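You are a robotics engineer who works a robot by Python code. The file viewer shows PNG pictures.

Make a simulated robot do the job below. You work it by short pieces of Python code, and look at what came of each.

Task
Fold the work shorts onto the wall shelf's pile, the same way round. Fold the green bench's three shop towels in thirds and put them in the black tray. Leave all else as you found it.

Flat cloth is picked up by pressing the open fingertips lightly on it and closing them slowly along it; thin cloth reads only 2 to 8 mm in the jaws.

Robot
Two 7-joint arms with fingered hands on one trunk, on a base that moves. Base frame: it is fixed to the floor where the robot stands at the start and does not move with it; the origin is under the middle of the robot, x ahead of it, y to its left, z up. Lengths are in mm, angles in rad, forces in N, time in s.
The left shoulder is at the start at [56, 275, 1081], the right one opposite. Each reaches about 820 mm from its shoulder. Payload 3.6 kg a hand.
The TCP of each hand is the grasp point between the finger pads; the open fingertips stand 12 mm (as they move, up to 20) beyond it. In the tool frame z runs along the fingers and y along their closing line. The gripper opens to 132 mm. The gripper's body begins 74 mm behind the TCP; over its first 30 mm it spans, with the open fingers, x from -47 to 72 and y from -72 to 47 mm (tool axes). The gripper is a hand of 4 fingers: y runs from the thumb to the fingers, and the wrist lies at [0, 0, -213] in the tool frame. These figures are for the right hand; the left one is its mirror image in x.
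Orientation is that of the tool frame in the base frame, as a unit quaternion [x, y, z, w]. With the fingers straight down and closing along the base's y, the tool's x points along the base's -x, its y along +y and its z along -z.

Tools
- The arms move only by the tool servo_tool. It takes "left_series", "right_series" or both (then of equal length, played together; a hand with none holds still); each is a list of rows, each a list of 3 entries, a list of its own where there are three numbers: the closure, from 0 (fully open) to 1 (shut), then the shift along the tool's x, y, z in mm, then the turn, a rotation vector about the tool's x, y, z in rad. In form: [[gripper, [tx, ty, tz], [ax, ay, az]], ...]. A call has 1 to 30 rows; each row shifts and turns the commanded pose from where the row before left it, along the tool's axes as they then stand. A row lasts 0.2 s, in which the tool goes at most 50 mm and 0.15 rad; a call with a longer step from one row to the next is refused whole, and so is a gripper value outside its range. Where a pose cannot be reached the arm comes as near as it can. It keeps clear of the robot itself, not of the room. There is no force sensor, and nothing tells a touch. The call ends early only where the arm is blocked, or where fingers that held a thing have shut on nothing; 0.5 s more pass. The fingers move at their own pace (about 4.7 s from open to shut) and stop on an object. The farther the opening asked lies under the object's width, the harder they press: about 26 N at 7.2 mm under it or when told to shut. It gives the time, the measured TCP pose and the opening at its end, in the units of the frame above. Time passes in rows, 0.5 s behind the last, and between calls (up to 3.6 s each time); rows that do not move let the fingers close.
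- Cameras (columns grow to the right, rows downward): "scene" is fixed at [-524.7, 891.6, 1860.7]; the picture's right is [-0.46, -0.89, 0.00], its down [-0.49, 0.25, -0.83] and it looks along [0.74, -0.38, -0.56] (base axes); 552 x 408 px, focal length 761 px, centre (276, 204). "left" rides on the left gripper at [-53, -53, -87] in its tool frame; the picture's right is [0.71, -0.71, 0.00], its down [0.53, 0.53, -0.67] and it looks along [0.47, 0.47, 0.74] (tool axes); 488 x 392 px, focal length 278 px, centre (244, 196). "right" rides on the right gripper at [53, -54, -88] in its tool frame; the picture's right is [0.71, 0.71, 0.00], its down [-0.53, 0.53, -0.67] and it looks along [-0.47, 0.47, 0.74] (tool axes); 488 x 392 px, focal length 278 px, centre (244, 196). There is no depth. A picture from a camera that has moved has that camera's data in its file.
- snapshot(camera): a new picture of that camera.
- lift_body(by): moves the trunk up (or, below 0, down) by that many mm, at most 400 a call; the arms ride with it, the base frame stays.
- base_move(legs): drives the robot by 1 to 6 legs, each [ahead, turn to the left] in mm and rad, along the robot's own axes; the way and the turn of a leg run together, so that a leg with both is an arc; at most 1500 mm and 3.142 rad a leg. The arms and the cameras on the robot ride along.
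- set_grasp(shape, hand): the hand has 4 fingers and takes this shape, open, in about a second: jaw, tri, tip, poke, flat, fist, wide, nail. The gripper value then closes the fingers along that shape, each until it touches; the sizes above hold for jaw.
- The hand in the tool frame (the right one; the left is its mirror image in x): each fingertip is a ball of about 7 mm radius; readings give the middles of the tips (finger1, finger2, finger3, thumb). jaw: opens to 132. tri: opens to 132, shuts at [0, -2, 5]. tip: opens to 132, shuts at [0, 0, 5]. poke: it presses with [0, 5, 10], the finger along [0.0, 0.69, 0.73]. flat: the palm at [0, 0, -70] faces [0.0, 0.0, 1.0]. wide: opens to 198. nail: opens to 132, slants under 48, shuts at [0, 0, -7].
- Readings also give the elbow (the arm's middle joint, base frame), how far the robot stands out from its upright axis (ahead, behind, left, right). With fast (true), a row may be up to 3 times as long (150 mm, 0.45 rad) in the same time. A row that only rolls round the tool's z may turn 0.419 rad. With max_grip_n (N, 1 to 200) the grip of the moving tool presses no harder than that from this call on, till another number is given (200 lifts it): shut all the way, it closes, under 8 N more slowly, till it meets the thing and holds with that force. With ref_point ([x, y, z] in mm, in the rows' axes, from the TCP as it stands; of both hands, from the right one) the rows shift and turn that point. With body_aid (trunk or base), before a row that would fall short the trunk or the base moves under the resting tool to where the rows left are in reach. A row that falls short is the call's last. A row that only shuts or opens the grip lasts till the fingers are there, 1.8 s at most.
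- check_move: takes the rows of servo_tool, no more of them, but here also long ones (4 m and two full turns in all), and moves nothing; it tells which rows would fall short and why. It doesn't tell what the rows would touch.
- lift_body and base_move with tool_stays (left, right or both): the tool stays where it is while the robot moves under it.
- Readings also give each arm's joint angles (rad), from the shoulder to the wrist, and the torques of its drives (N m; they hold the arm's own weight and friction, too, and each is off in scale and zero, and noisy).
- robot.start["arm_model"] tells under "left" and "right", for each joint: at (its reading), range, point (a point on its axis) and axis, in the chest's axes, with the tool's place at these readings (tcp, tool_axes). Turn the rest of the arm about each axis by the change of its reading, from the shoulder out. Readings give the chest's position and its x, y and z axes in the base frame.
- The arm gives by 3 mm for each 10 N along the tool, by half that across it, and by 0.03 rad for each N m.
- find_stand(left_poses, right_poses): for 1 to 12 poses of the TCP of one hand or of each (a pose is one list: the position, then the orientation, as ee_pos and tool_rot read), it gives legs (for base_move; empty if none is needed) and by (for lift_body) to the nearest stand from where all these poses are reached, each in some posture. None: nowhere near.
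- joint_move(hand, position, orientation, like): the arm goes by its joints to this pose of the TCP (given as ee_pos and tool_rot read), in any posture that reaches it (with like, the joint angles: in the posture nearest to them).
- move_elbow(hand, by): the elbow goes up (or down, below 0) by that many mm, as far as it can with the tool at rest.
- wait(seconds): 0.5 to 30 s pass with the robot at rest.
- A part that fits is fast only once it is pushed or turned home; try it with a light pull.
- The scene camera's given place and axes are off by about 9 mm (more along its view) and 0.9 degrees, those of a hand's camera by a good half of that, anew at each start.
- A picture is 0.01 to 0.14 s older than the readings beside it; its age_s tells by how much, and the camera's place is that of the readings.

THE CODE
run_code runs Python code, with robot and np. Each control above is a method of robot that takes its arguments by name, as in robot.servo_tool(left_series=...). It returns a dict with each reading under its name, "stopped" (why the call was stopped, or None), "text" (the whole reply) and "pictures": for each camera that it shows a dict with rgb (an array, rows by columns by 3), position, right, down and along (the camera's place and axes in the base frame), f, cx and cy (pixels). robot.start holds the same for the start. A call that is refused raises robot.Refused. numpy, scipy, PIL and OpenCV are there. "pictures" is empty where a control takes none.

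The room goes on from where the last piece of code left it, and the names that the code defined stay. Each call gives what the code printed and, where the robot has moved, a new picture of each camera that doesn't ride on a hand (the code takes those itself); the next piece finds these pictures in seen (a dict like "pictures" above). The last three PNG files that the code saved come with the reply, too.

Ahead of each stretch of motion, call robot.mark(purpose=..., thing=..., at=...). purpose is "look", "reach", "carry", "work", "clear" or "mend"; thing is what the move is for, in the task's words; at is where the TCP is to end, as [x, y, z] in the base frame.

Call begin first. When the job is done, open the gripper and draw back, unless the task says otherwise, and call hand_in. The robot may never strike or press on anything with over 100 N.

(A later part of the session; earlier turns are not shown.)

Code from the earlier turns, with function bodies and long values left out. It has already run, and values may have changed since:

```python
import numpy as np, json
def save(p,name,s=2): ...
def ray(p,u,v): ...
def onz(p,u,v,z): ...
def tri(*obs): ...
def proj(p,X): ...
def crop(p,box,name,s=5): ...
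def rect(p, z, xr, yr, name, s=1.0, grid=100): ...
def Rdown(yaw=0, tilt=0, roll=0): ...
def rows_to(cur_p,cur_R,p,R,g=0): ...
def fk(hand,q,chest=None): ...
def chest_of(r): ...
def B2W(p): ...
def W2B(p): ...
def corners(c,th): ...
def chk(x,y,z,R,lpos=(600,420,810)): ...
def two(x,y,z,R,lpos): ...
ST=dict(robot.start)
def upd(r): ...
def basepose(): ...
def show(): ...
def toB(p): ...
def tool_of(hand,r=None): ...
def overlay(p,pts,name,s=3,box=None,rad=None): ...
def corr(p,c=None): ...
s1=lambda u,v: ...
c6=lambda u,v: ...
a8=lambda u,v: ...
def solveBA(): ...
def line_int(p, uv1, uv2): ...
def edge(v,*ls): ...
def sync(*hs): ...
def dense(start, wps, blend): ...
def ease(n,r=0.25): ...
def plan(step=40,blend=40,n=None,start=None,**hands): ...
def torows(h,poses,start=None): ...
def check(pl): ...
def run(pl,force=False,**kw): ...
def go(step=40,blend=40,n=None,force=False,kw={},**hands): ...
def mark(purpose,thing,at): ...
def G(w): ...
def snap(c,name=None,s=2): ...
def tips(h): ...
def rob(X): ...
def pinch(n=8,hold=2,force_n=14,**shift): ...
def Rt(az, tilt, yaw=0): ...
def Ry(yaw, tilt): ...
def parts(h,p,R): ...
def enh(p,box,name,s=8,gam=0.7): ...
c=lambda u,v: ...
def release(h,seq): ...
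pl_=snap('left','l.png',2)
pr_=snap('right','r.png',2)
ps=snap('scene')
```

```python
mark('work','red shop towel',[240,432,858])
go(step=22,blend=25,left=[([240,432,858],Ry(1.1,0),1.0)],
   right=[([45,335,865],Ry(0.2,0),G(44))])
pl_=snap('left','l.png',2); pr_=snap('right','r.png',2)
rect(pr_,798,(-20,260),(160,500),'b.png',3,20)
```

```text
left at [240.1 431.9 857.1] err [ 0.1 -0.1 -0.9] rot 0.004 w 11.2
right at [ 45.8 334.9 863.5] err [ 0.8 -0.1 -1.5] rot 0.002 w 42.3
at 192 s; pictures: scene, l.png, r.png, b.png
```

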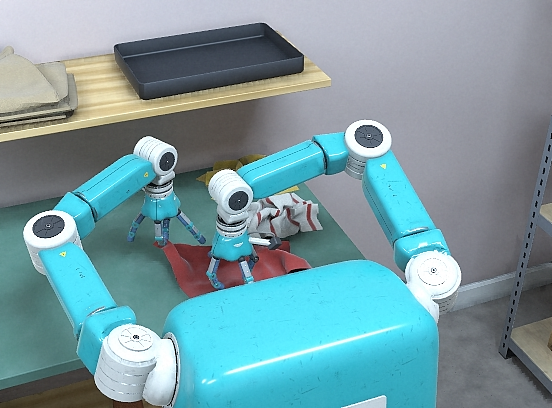

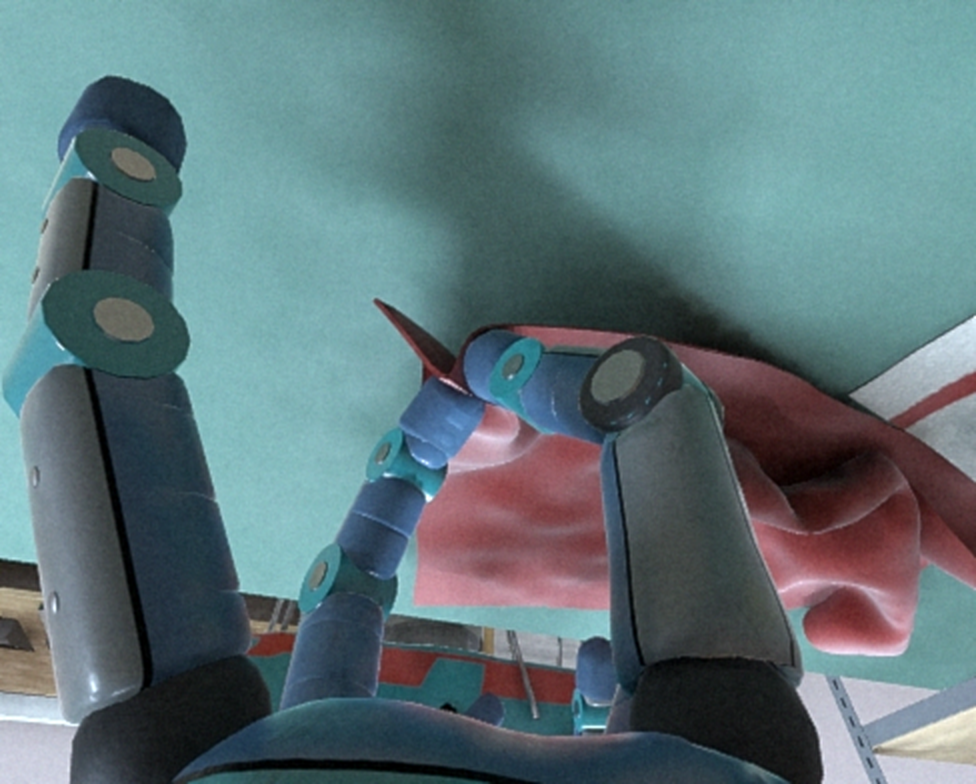

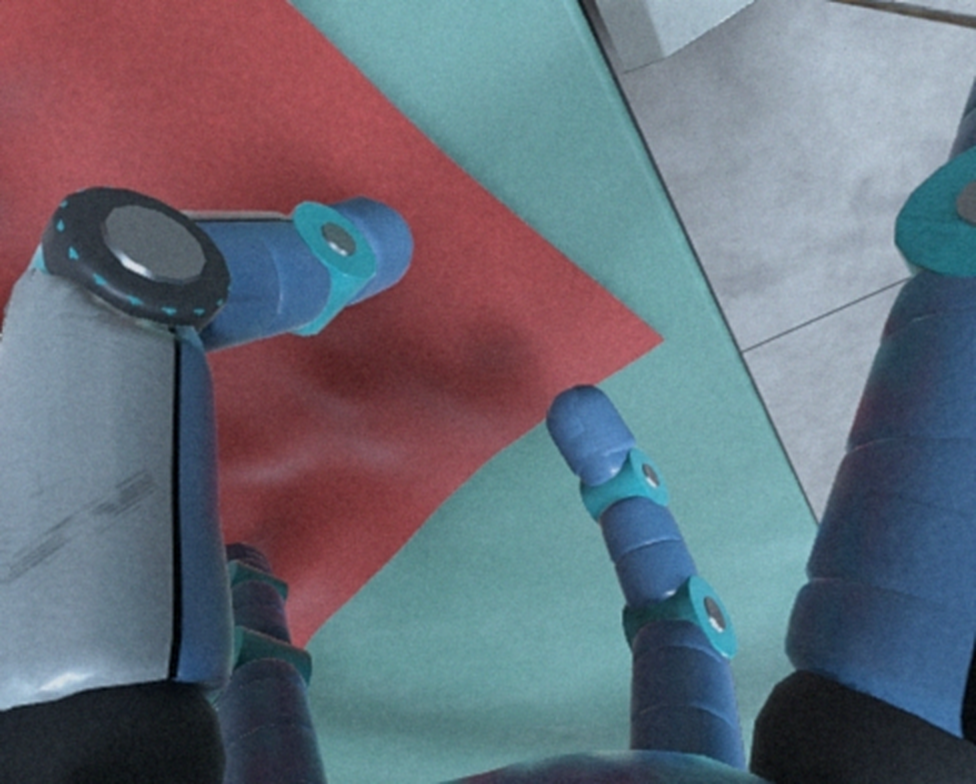

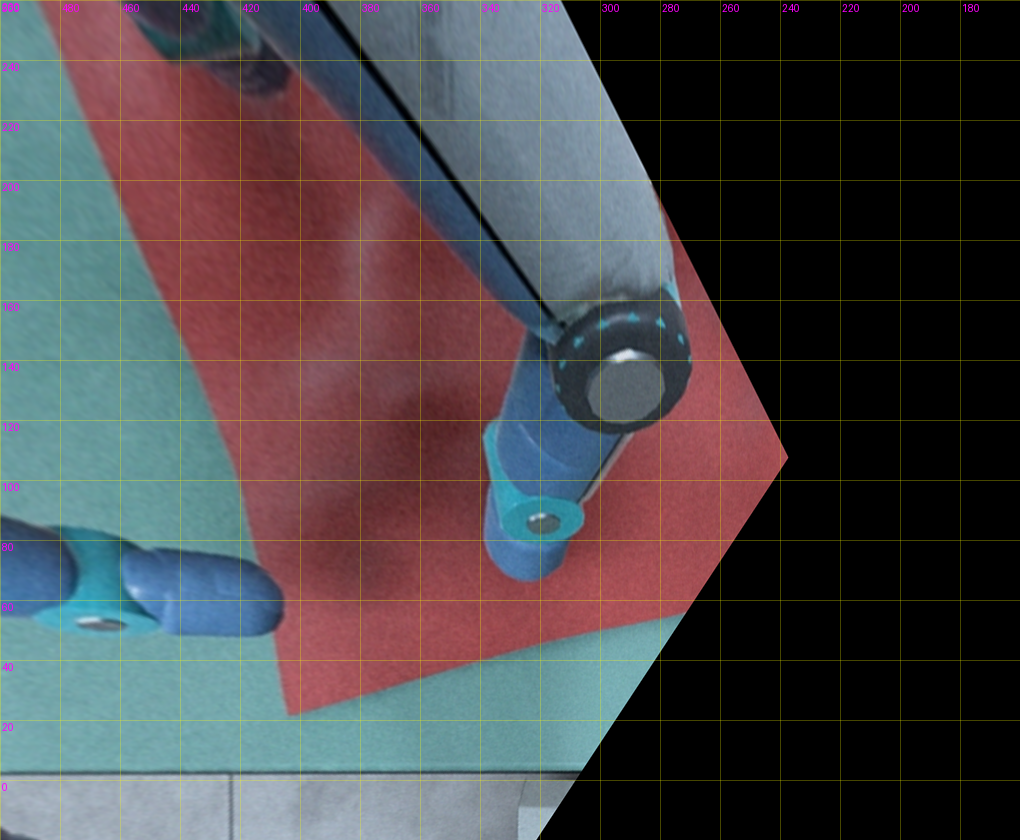

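```python
ps=snap('scene'); crop(ps,(120,190,330,310),'c2.png',5)
crop(pl_,(160,120,320,260),'c.png',6)
rect(pl_,798,(-20,300),(60,480),'a.png',2.4,20)
print(tips('left').round(1))
```

```text
[[274.3 498.5 853. ]
 [233.4 434.8 855.3]
 [201.5 357.1 857.6]
 [245.4 429.6 854.8]]
at 192 s; pictures: c2.png, c.png, a.png
```

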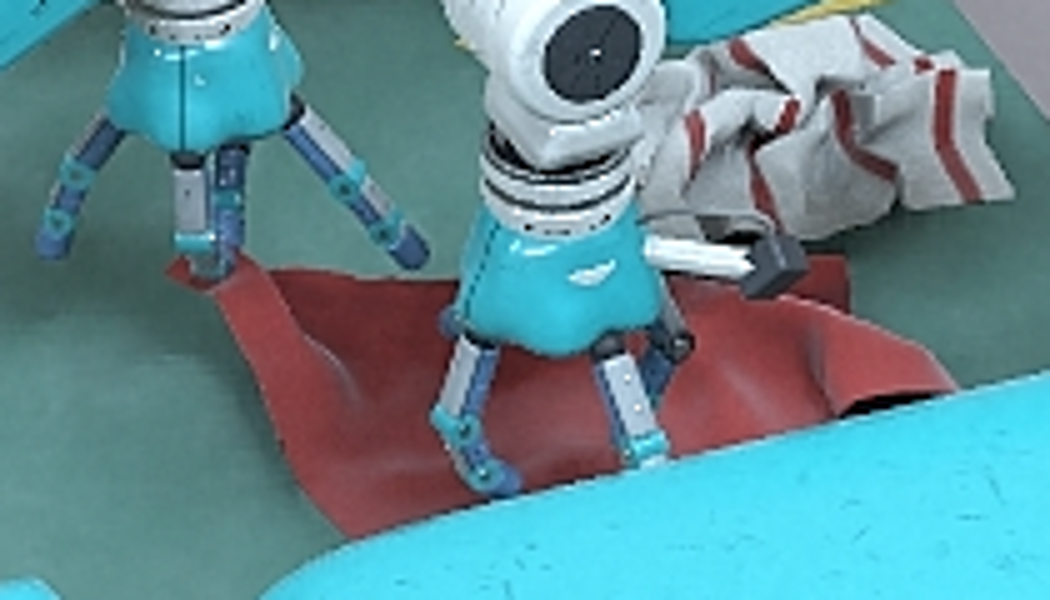

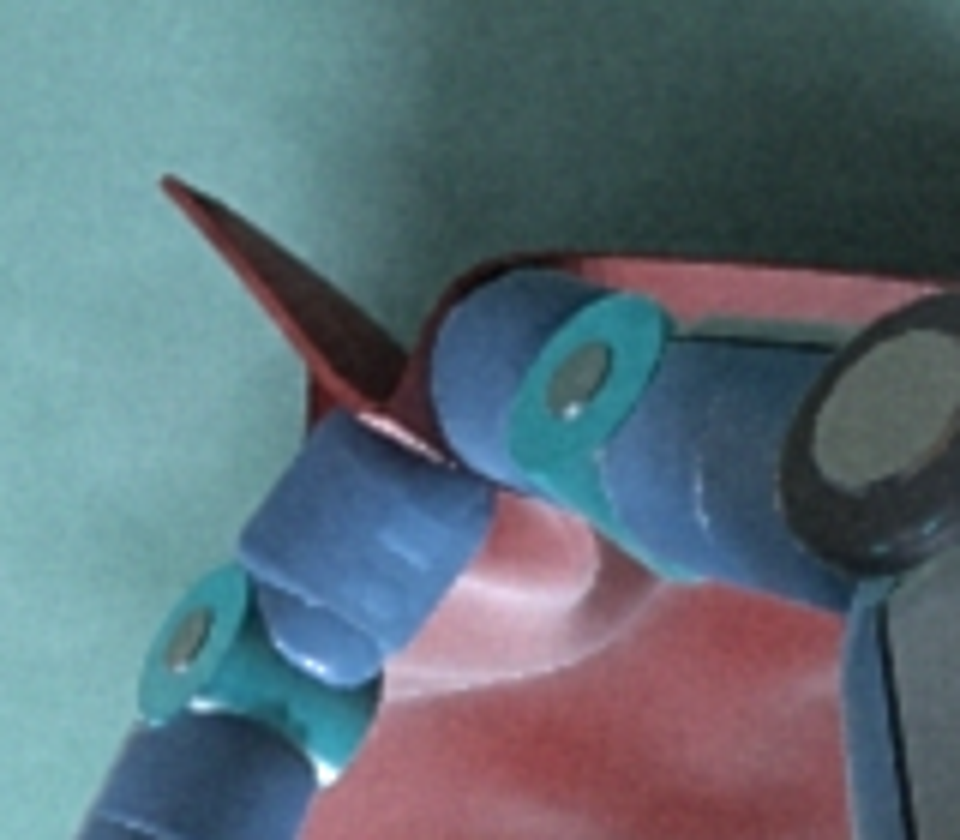

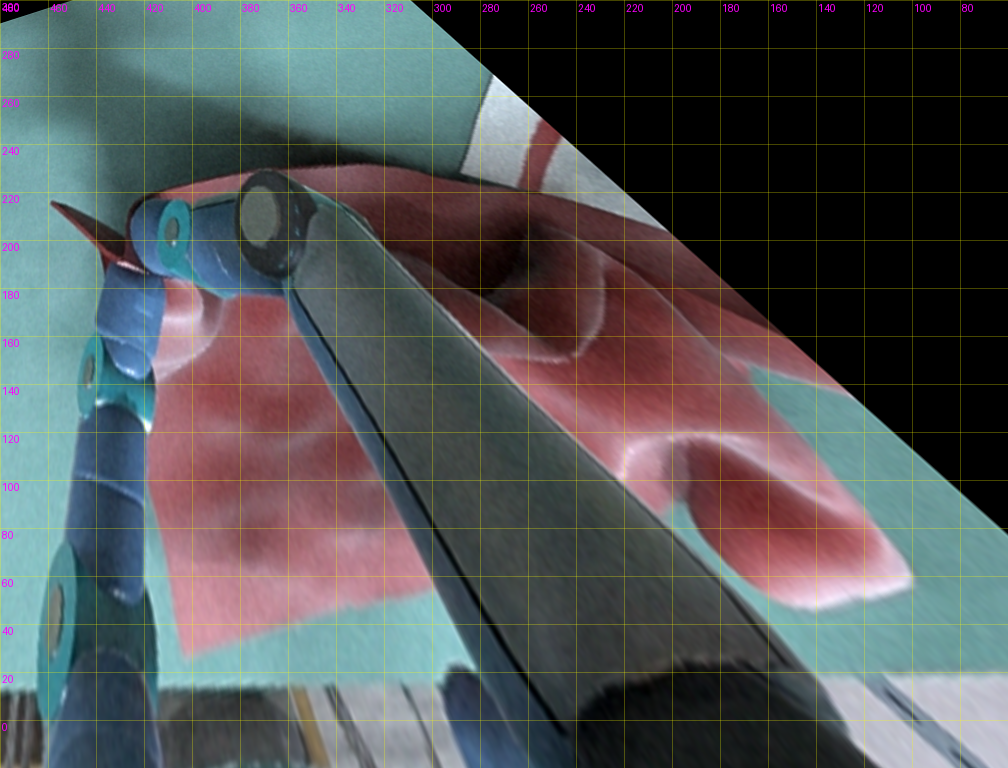

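```python
mark('reach','red shop towel',[46,369,809])
go(step=22,blend=15,left=[([238,432,846],Ry(1.1,0),1.0)],
   right=[([46,369,838],Ry(0.26,0),G(43)),([46,369,808],Ry(0.26,0),G(43))])
print(tips('right').round(1))
pr_=snap('right','r.png',2)
```

```text
left at [238.6 431.5 845.8] err [ 0.6 -0.5 -0.2] rot 0.002 w 11.2
right at [ 47.  368.8 812.9] err [ 1.  -0.2  4.9] rot 0.006 w 44.5
[[-43.7 345.6 819.6]
 [ 39.9 395.6 807.4]
 [136.1 392.8 818.6]
 [ 54.1 341.8 807.7]]
at 193 s; pictures: scene, r.png
```

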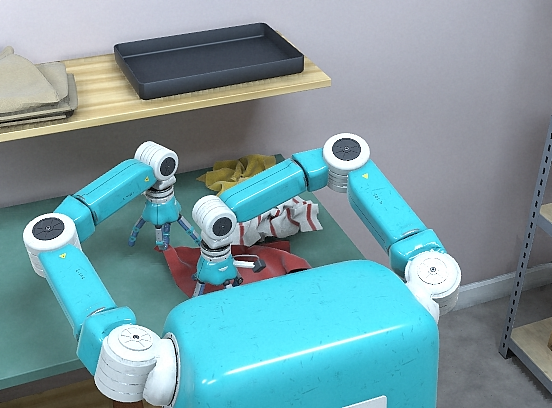

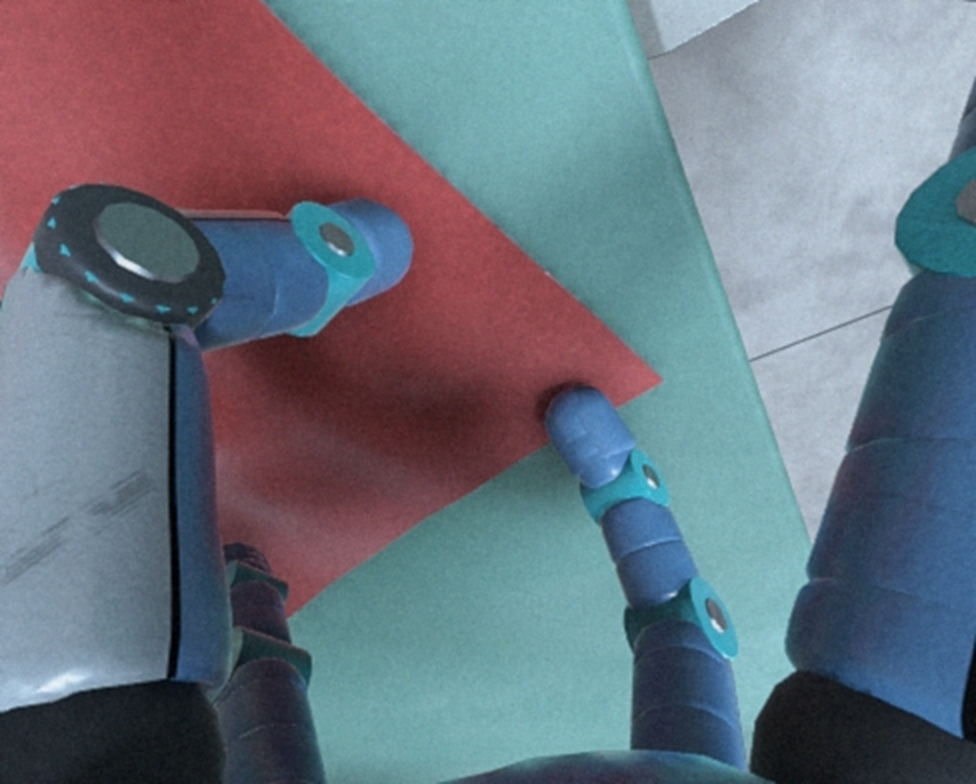

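```python
pinch(n=10,hold=2,force_n=15,right=[0,0,2.0])
print(tips('right').round(1), ST['right_width'])
pr_=snap('right','r.png',2)
```

```text
right at [ 46.9 368.7 810.2] err [ 0.9 -0.3  0.2] rot 0.004 w 14.3
[[-31.6 348.7 808.1]
 [ 46.2 375.  808.3]
 [123.2 388.6 807.7]
 [ 49.5 361.4 807.9]] 14.3
at 197 s; pictures: scene, r.png
```

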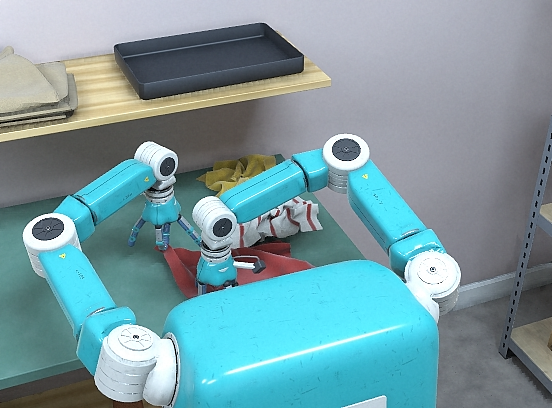

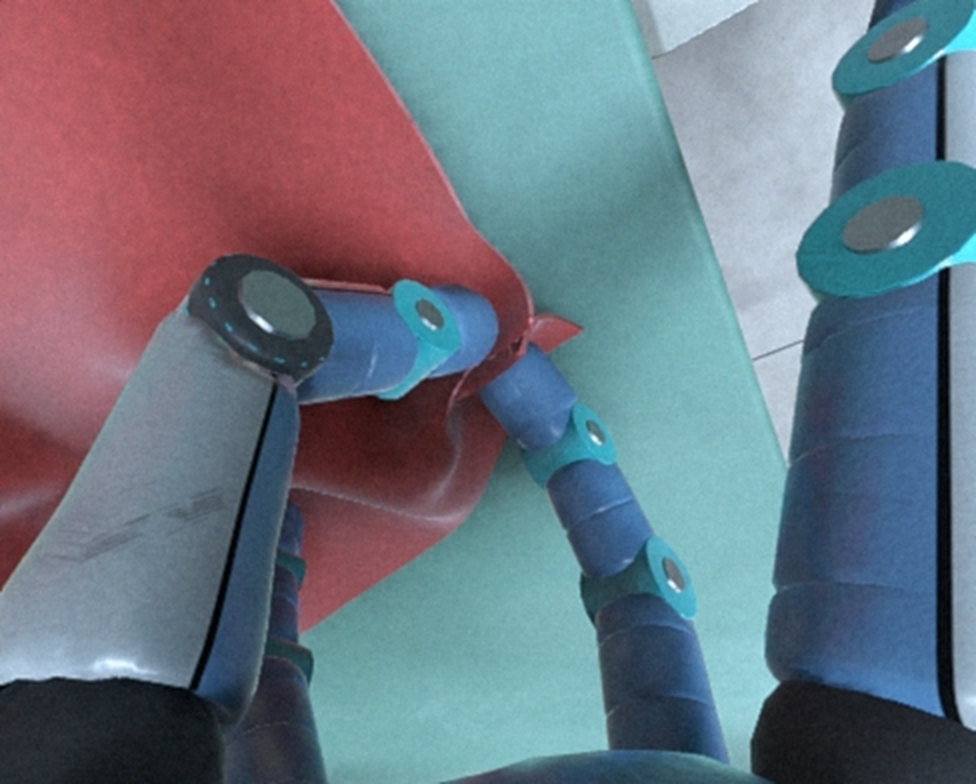

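```python
def pair(c,ang,d,yaw,tilt=0,zl=0):
    e=np.array([np.cos(ang),np.sin(ang),0]); c=np.array(c,float)
    return (c+e*d/2+[0,0,zl],Ry(yaw,tilt),None),(c-e*d/2,Ry(yaw,tilt),None)
def two(wps): return dict(left=[w[0] for w in wps],right=[w[1] for w in wps])
for tl in (0,0.3,0.6):
    W=[pair((138,402,845),0.4,203,0.6,0,20),pair((118,405,915),0.75,204,0.85,tl*.2),pair((70,410,1020),1.25,205,1.25,tl*.6),pair((30,410,1110),np.pi/2,205,1.45,tl)]
    W[0]=((W[0][0][0],Ry(1.1,0),None),(W[0][1][0],Ry(0.35,0),None))
    W[1]=((W[1][0][0],Ry(1.15,tl*.2),None),(W[1][1][0],Ry(0.75,tl*.2),None))
    pl=plan(step=40,blend=30,**two(W)); print(tl,len(pl['left']),check(pl)[:500])
    print([round(np.linalg.norm(a[0]-b[0])) for a,b in zip(pl['left'],pl['right'])])
```

```text
0 13 every row is in reach
[205, 201, 198, 197, 195, 194, 195, 198, 201, 202, 203, 204, 205]
0.3 13 every row is in reach
[205, 201, 198, 197, 195, 194, 195, 198, 201, 202, 203, 204, 205]
0.6 14 every row is in reach
[205, 202, 199, 197, 196, 195, 194, 196, 200, 202, 202, 203, 204, 205]
at 198 s; pictures: scene
```

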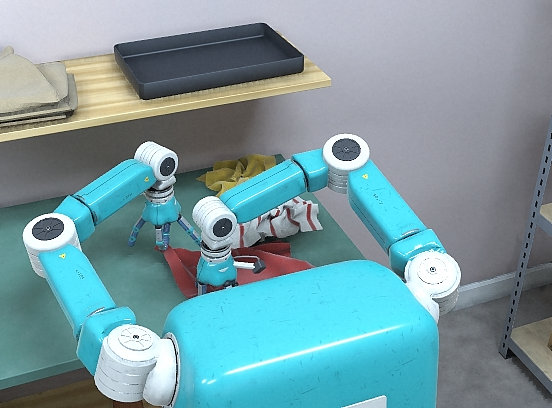

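```python
tl=0.3
W=[pair((136,402,843),0.4,205,0.6,0,20),pair((114,405,915),0.75,208,0.85,tl*.2),pair((70,410,1020),1.25,210,1.25,tl*.6),pair((30,410,1110),np.pi/2,206,1.45,tl)]
W[0]=((W[0][0][0],Ry(1.1,0),None),(W[0][1][0],Ry(0.35,0),None))
W[1]=((W[1][0][0],Ry(1.15,tl*.2),None),(W[1][1][0],Ry(0.75,tl*.2),None))
mark('work','red shop towel',[30,410,1110])
go(step=34,blend=30,**two(W))
pl_=snap('left','l.png',2); pr_=snap('right','r.png',2); ps=snap('scene','s.png',2)
```

```text
left at [  29.8  512.9 1109.6] err [-0.2 -0.1 -0.4] rot 0.007 w 11.2
right at [  30.5  306.8 1107.9] err [ 0.5 -0.2 -2.1] rot 0.004 w 13.7
at 202 s; pictures: scene, l.png, r.png, s.png
```

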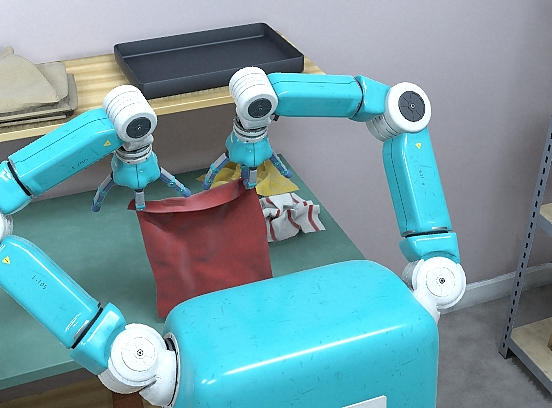

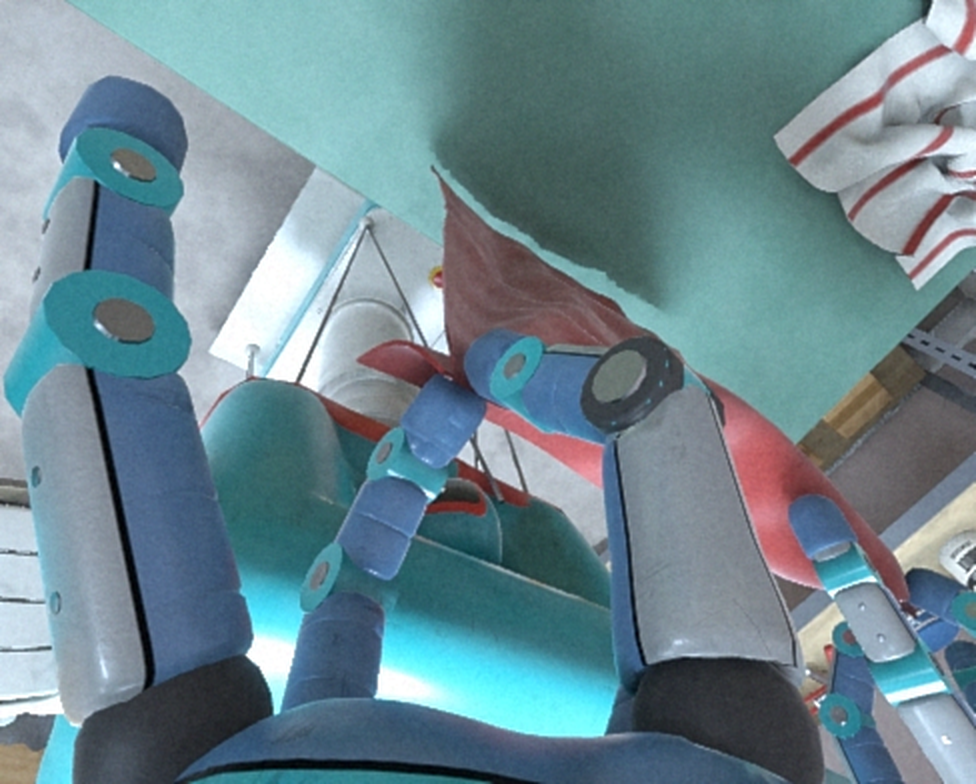

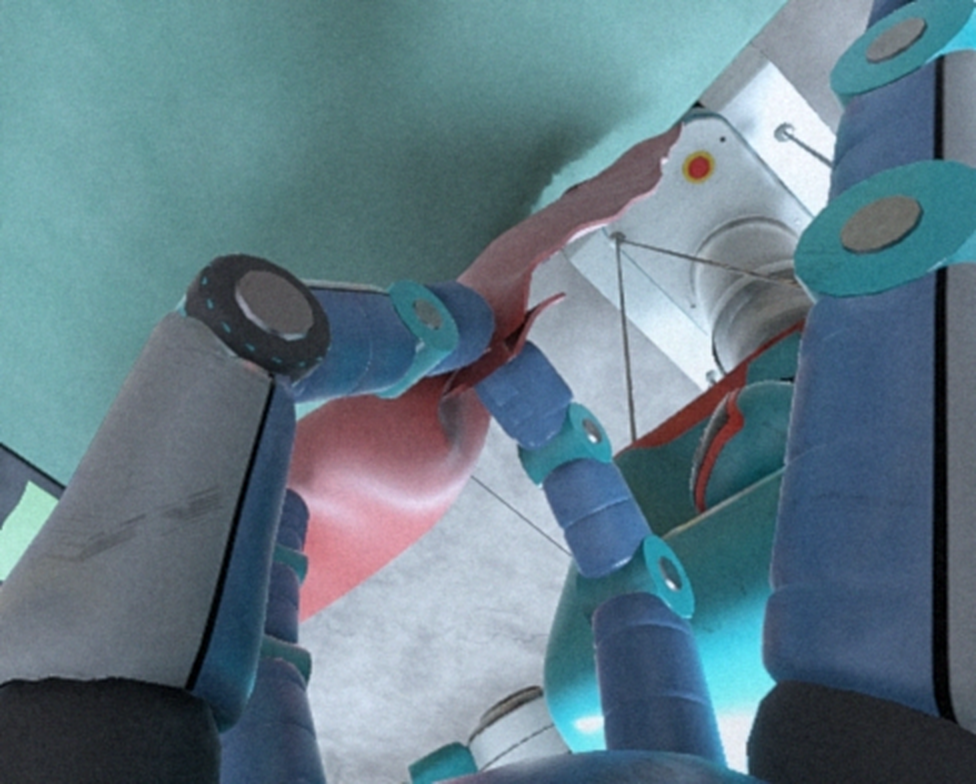

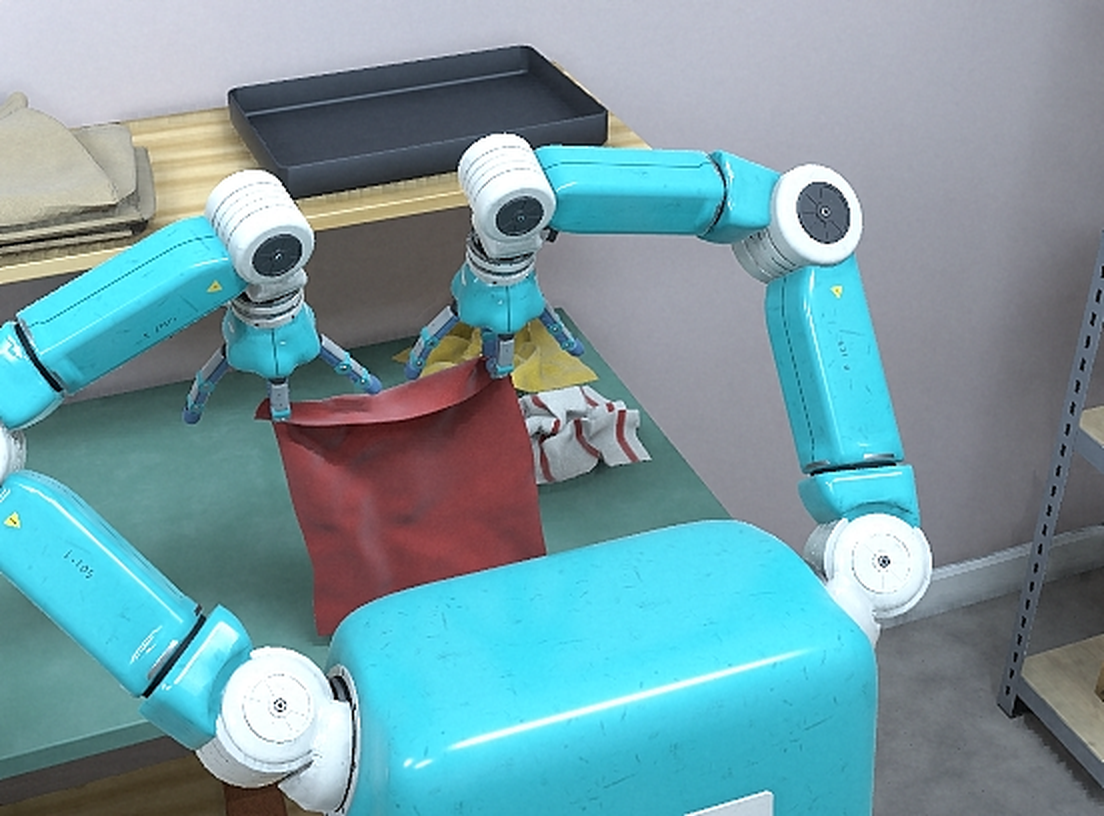

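```python
print('BLc',tri((ps,318/2,636/2),(pl_,432/2,167/2)))
print('left tip',tri((ps,256/2,417/2),(pl_,358/2,360/2)))
def onu(p,x,y,u):
    a=onz(p,x,y,0.); o=p['position']; d=a-o; return o+d*(u-o[0])/d[0]
for x,y in [(318,636),(272,425),(310,560),(546,552),(515,385),(400,425),(395,392)]: print((x,y),onu(ps,x/2,y/2,32).round())
for z in (815,830,845): print(z,onz(pr_,685/2,123/2,z).round(), onz(pl_,432/2,167/2,z).round())
crop(ps,(110,160,300,330),'c2.png',5)
show()
```

```text
BLc (array([ 48.9, 495.5, 806.8]), [2.3, 2.3])
left tip (array([  21. ,  536.2, 1104. ]), [0.5, 0.5])
(318, 636) [ 32. 501. 822.]
(272, 425) [  32.  521. 1085.]
(310, 560) [ 32. 500. 920.]
(546, 552) [ 32. 254. 857.]
(515, 385) [  32.  286. 1072.]
(400, 425) [  32.  401. 1055.]
(395, 392) [  32.  404. 1093.]
815 [ -0. 251. 815.] [ 49. 495. 815.]
830 [  1. 252. 830.] [ 50. 497. 830.]
845 [  3. 252. 845.] [ 51. 500. 845.]
t 201.0 base [-3.02199e+02  3.22405e+02 -1.60000e-02] chest [-272.  324.  961.] travel [-239.0, 437.0]
left [  29.8  512.9 1109.6] w 11.2 q [2.379, 1.267, -1.103, 1.946, -0.92, 1.873, 1.281] sh [-229.  595.  990.] elb [ -67.  778. 1186.] wr [ -33.  521. 1315.]
right [  30.5  306.8 1107.9] w 13.7 q [2.529, 0.674, -1.215, 1.58, 2.135, -1.82, -1.478] sh [-242.   51.  993.] elb [ -40.   37. 1232.] wr [ -34.  315. 1313.]
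at 202 s; pictures: c2.png
```

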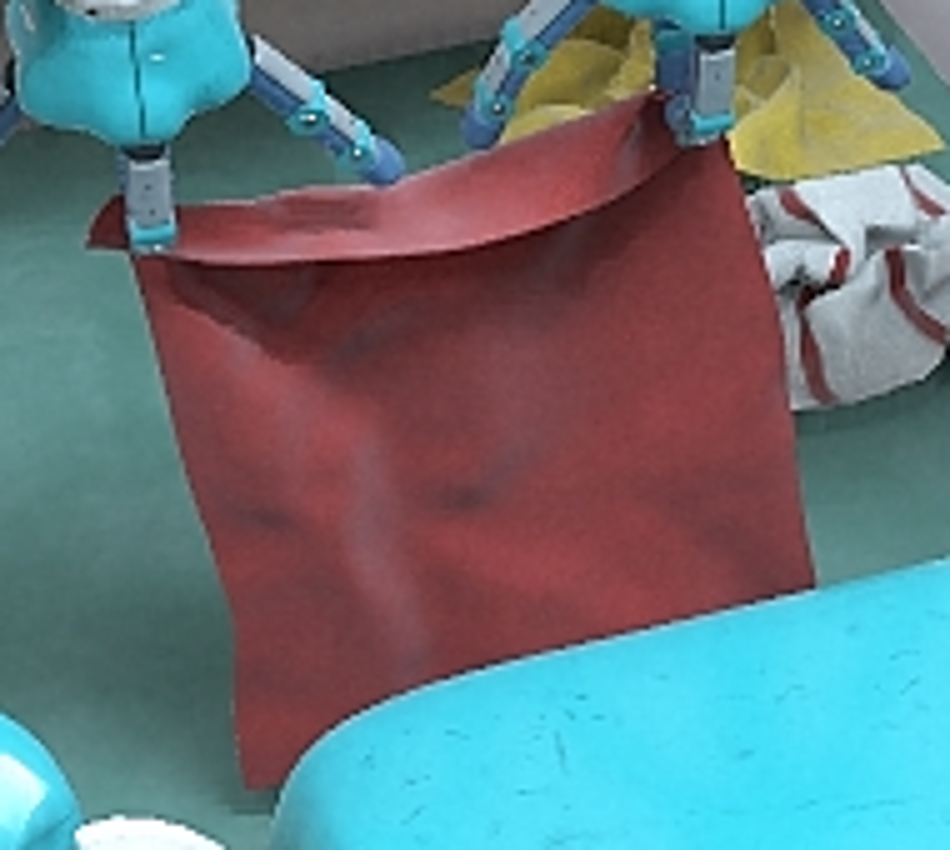

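```python
def lr(u,z,vl,vr,du,dz,yaw,tilt):
    return (np.array([u+du/2,vl,z+dz/2]),Ry(yaw,tilt),None),(np.array([u-du/2,vr,z-dz/2]),Ry(yaw,tilt),None)
W=[lr(48,1098,528,320,0,22,1.45,0.3),lr(100,1055,532,322,8,20,1.45,0.3),lr(200,962,533,323,15,16,1.45,0.3),lr(282,880,533,323,18,14,1.45,0.3)]
mark('work','red shop towel',[282,428,880])
go(step=26,blend=25,**two(W))
pl_=snap('left','l.png',2); pr_=snap('right','r.png',2); ps=snap('scene','s.png',2)
```

```text
left at [292.  533.3 886.5] err [ 1.   0.3 -0.5] rot 0.006 w 11.2
right at [273.6 322.5 870.5] err [ 0.6 -0.5 -2.5] rot 0.007 w 13.7
at 206 s; pictures: scene, l.png, r.png, s.png
```

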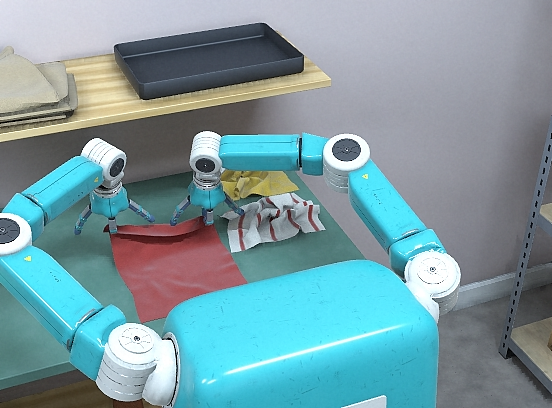

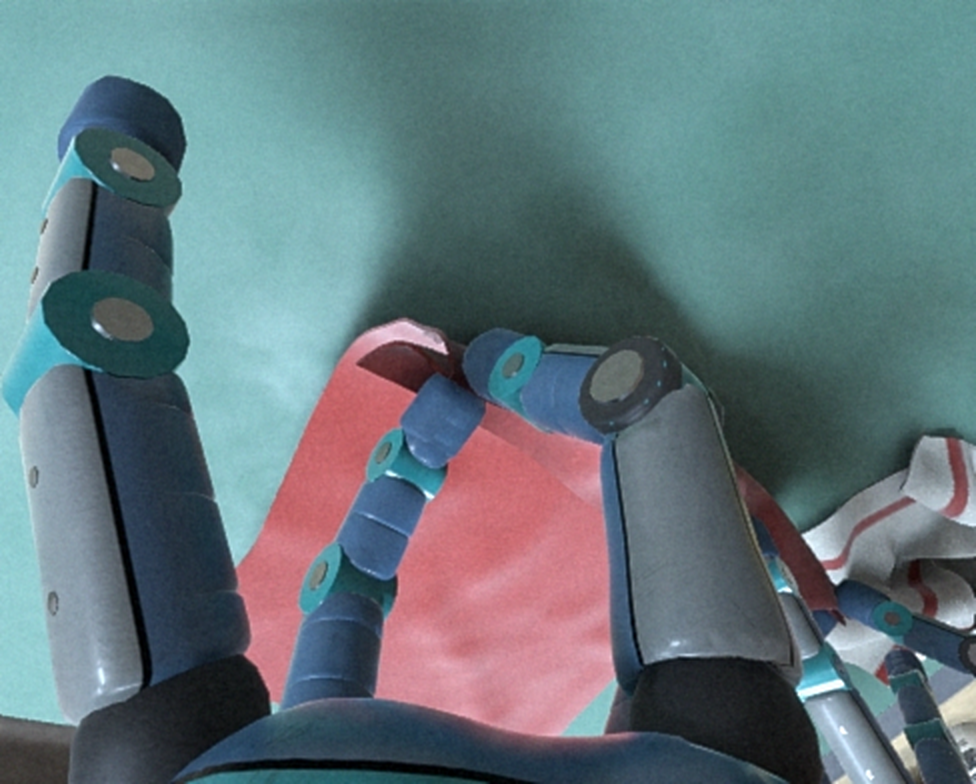

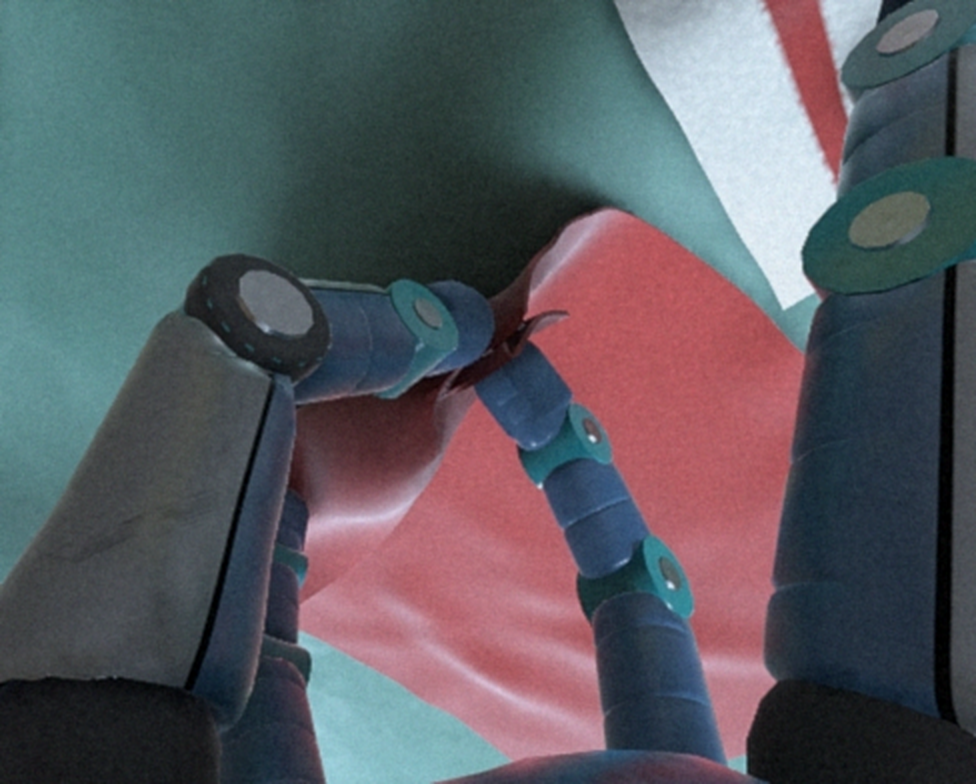

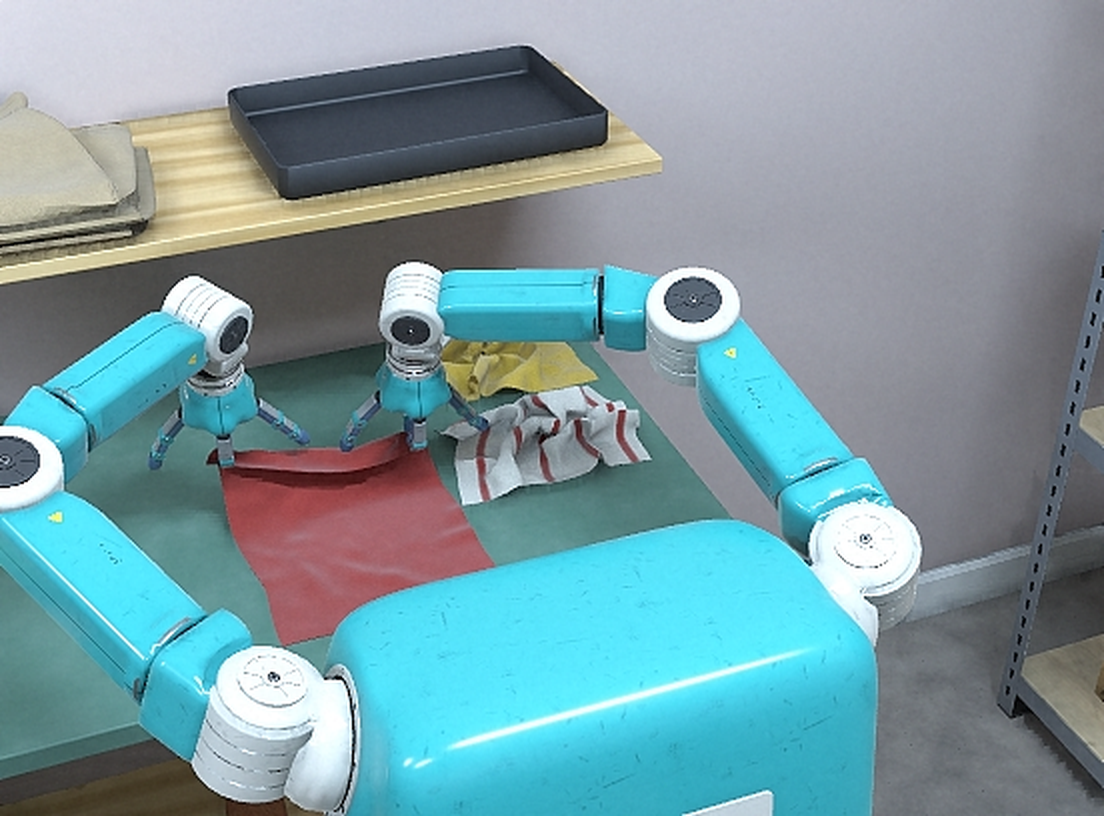

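```python
rect(ps,799,(0,400),(220,620),'a.png',2.2,20)
rect(pr_,799,(0,400),(220,620),'b.png',2.2,20)
rect(pl_,799,(0,400),(220,620),'c.png',2.2,20)
print(onz(ps,284/2,646/2,799))
```

```text
[ 55.1245552  532.33083009 799.        ]
at 206 s; pictures: a.png, b.png, c.png
```

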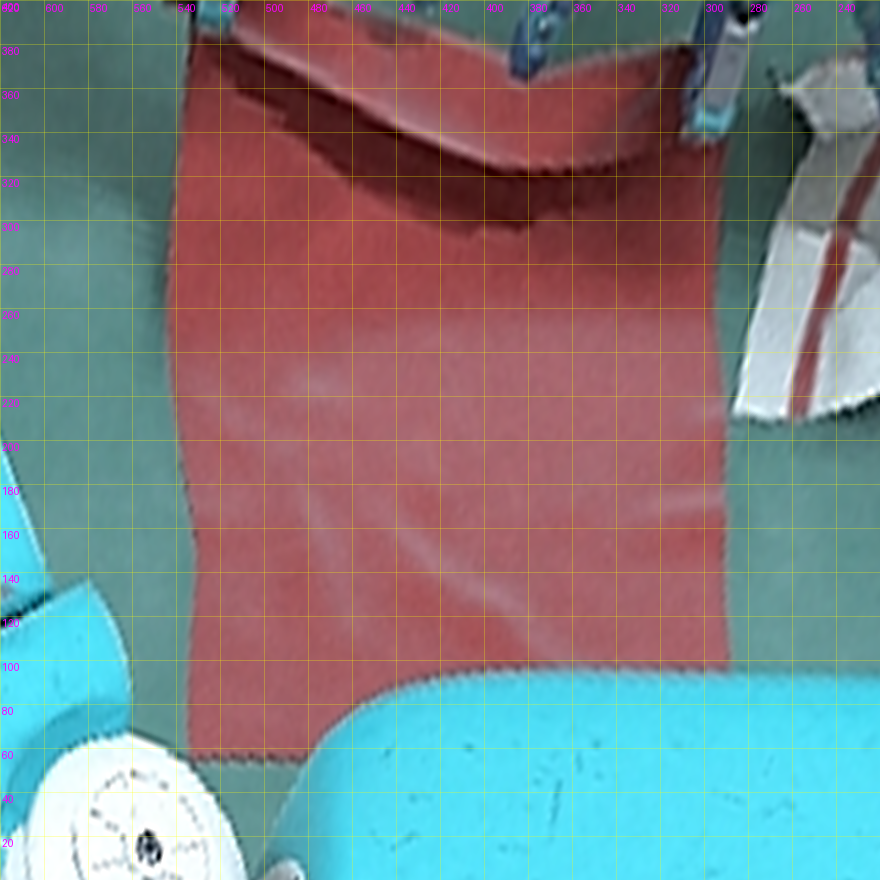

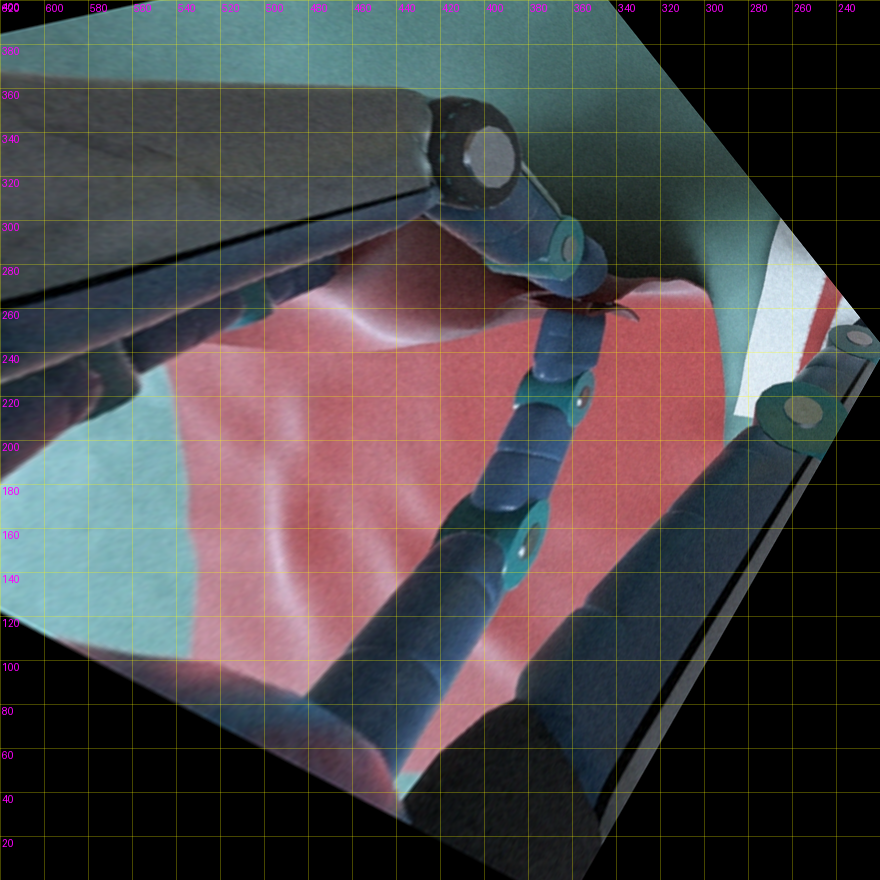

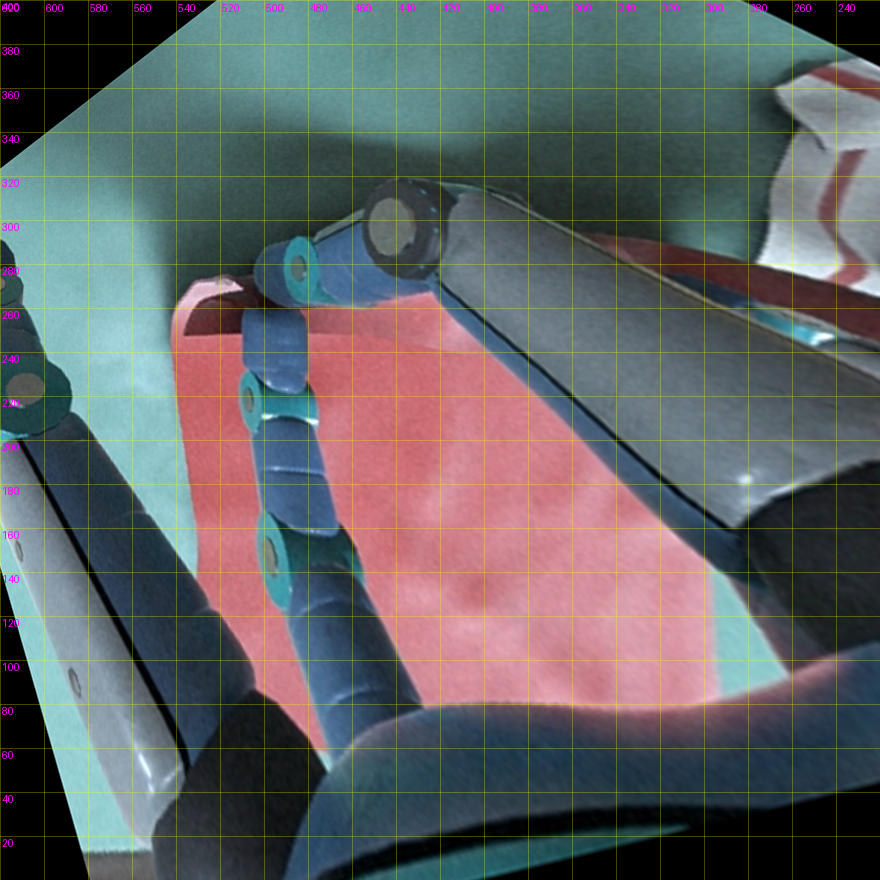

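```python
def H(p,yaw,tilt,g=None): return (np.array(p,float),Ry(yaw,tilt),g)
L=[H((240,529,864),1.45,0.05),H((197,526,844),1.45,-0.28),H((204,526,820),1.45,-0.2)]
R_=[H((236,315,860),1.45,0.05),H((202,311,846),1.45,-0.28),H((210,311,823),1.45,-0.2)]
pl=plan(step=24,blend=15,left=L,right=R_); print(len(pl['left']),check(pl))
mark('work','red shop towel',[207,418,821])
run(pl)
pl_=snap('left','l.png',2); pr_=snap('right','r.png',2); ps=snap('scene'); crop(ps,(80,180,300,340),'c2.png',5)
```

```text
11 every row is in reach
left at [204.9 525.5 819.7] err [ 0.9 -0.5 -0.3] rot 0.006 w 10.9
right at [211.  310.6 820.8] err [ 1.  -0.4 -2.2] rot 0.004 w 13.4
at 209 s; pictures: scene, l.png, r.png, c2.png
```

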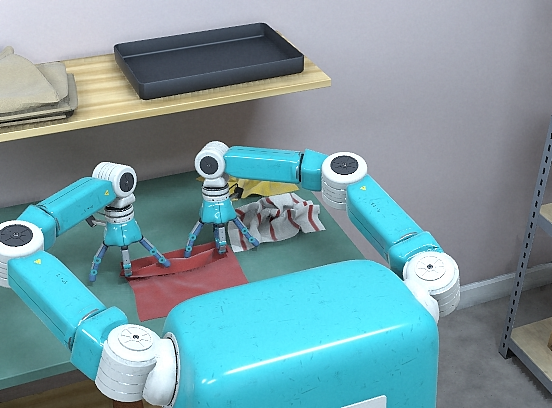

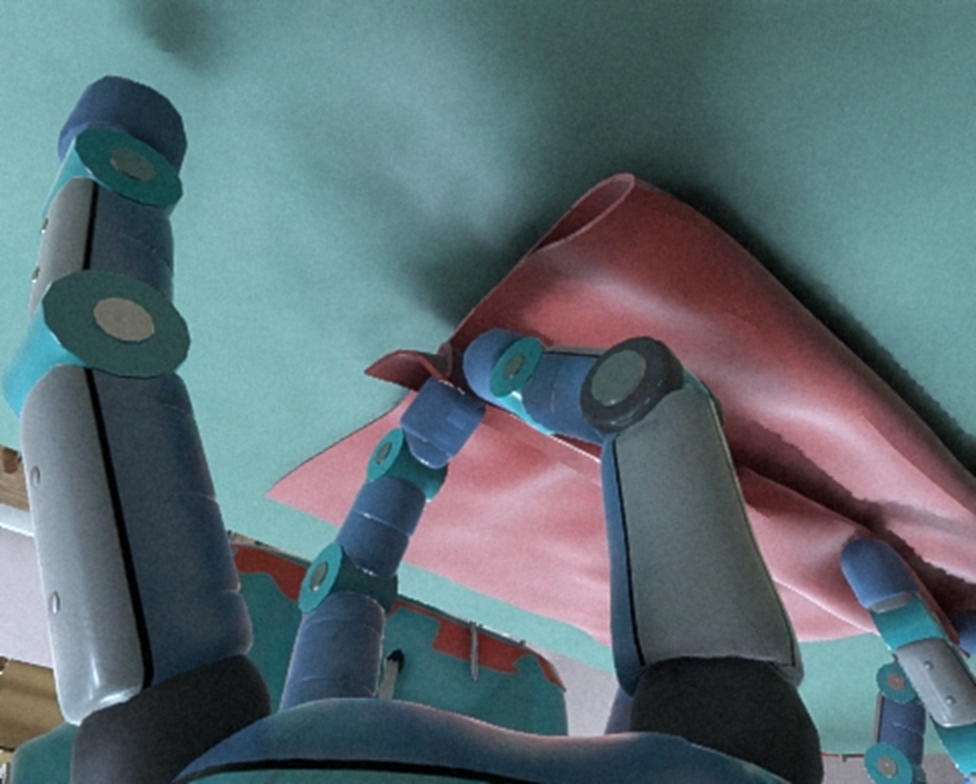

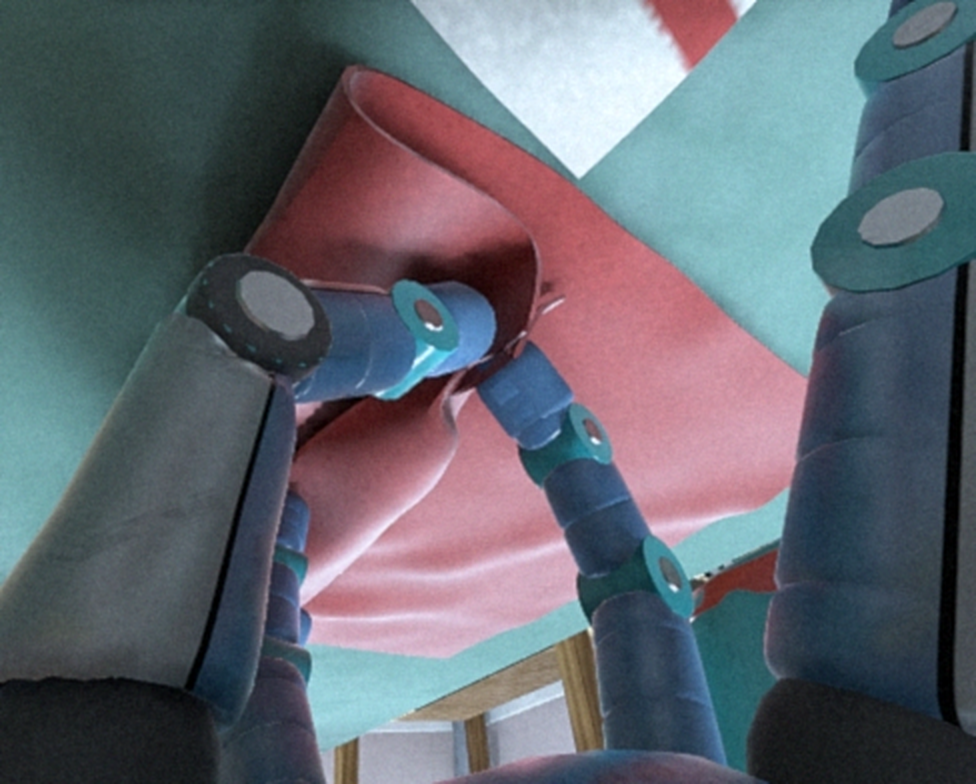

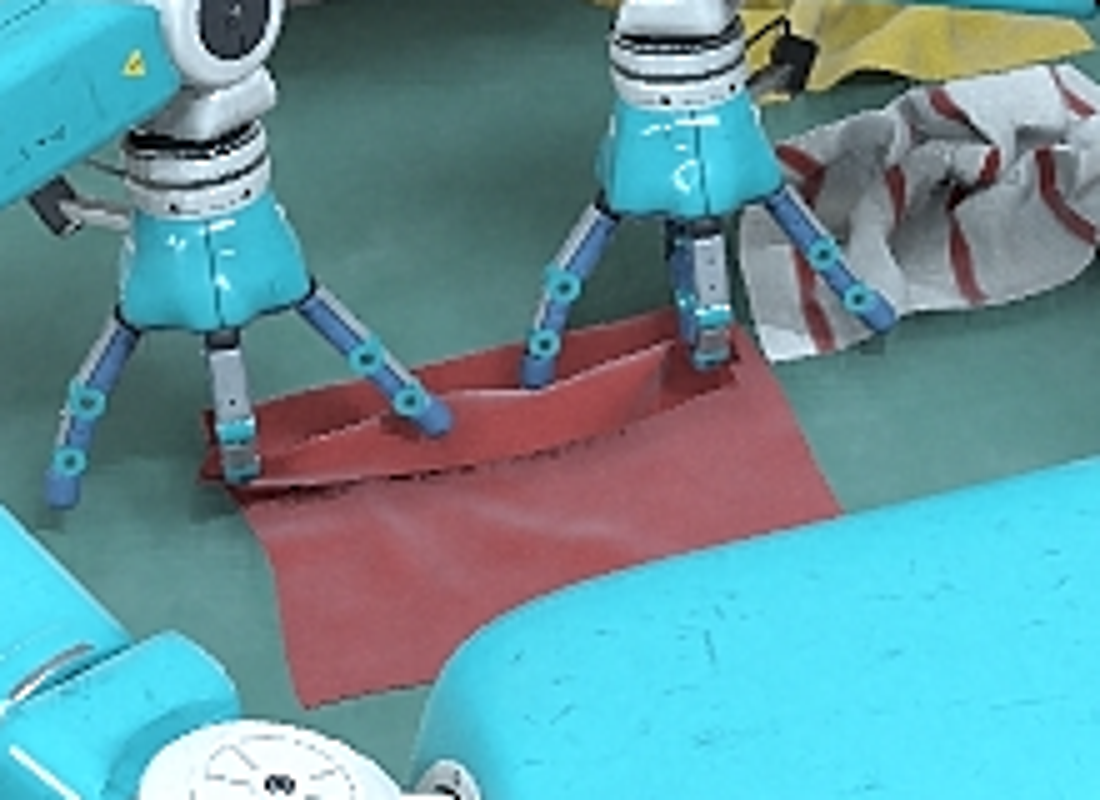

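```python
rect(ps,803,(0,340),(240,600),'a.png',2.5,20)
rect(pr_,800,(0,340),(240,600),'b.png',2.5,20)
rect(pl_,800,(0,340),(240,600),'c.png',2.5,20)
```

```text
at 209 s; pictures: a.png, b.png, c.png
```

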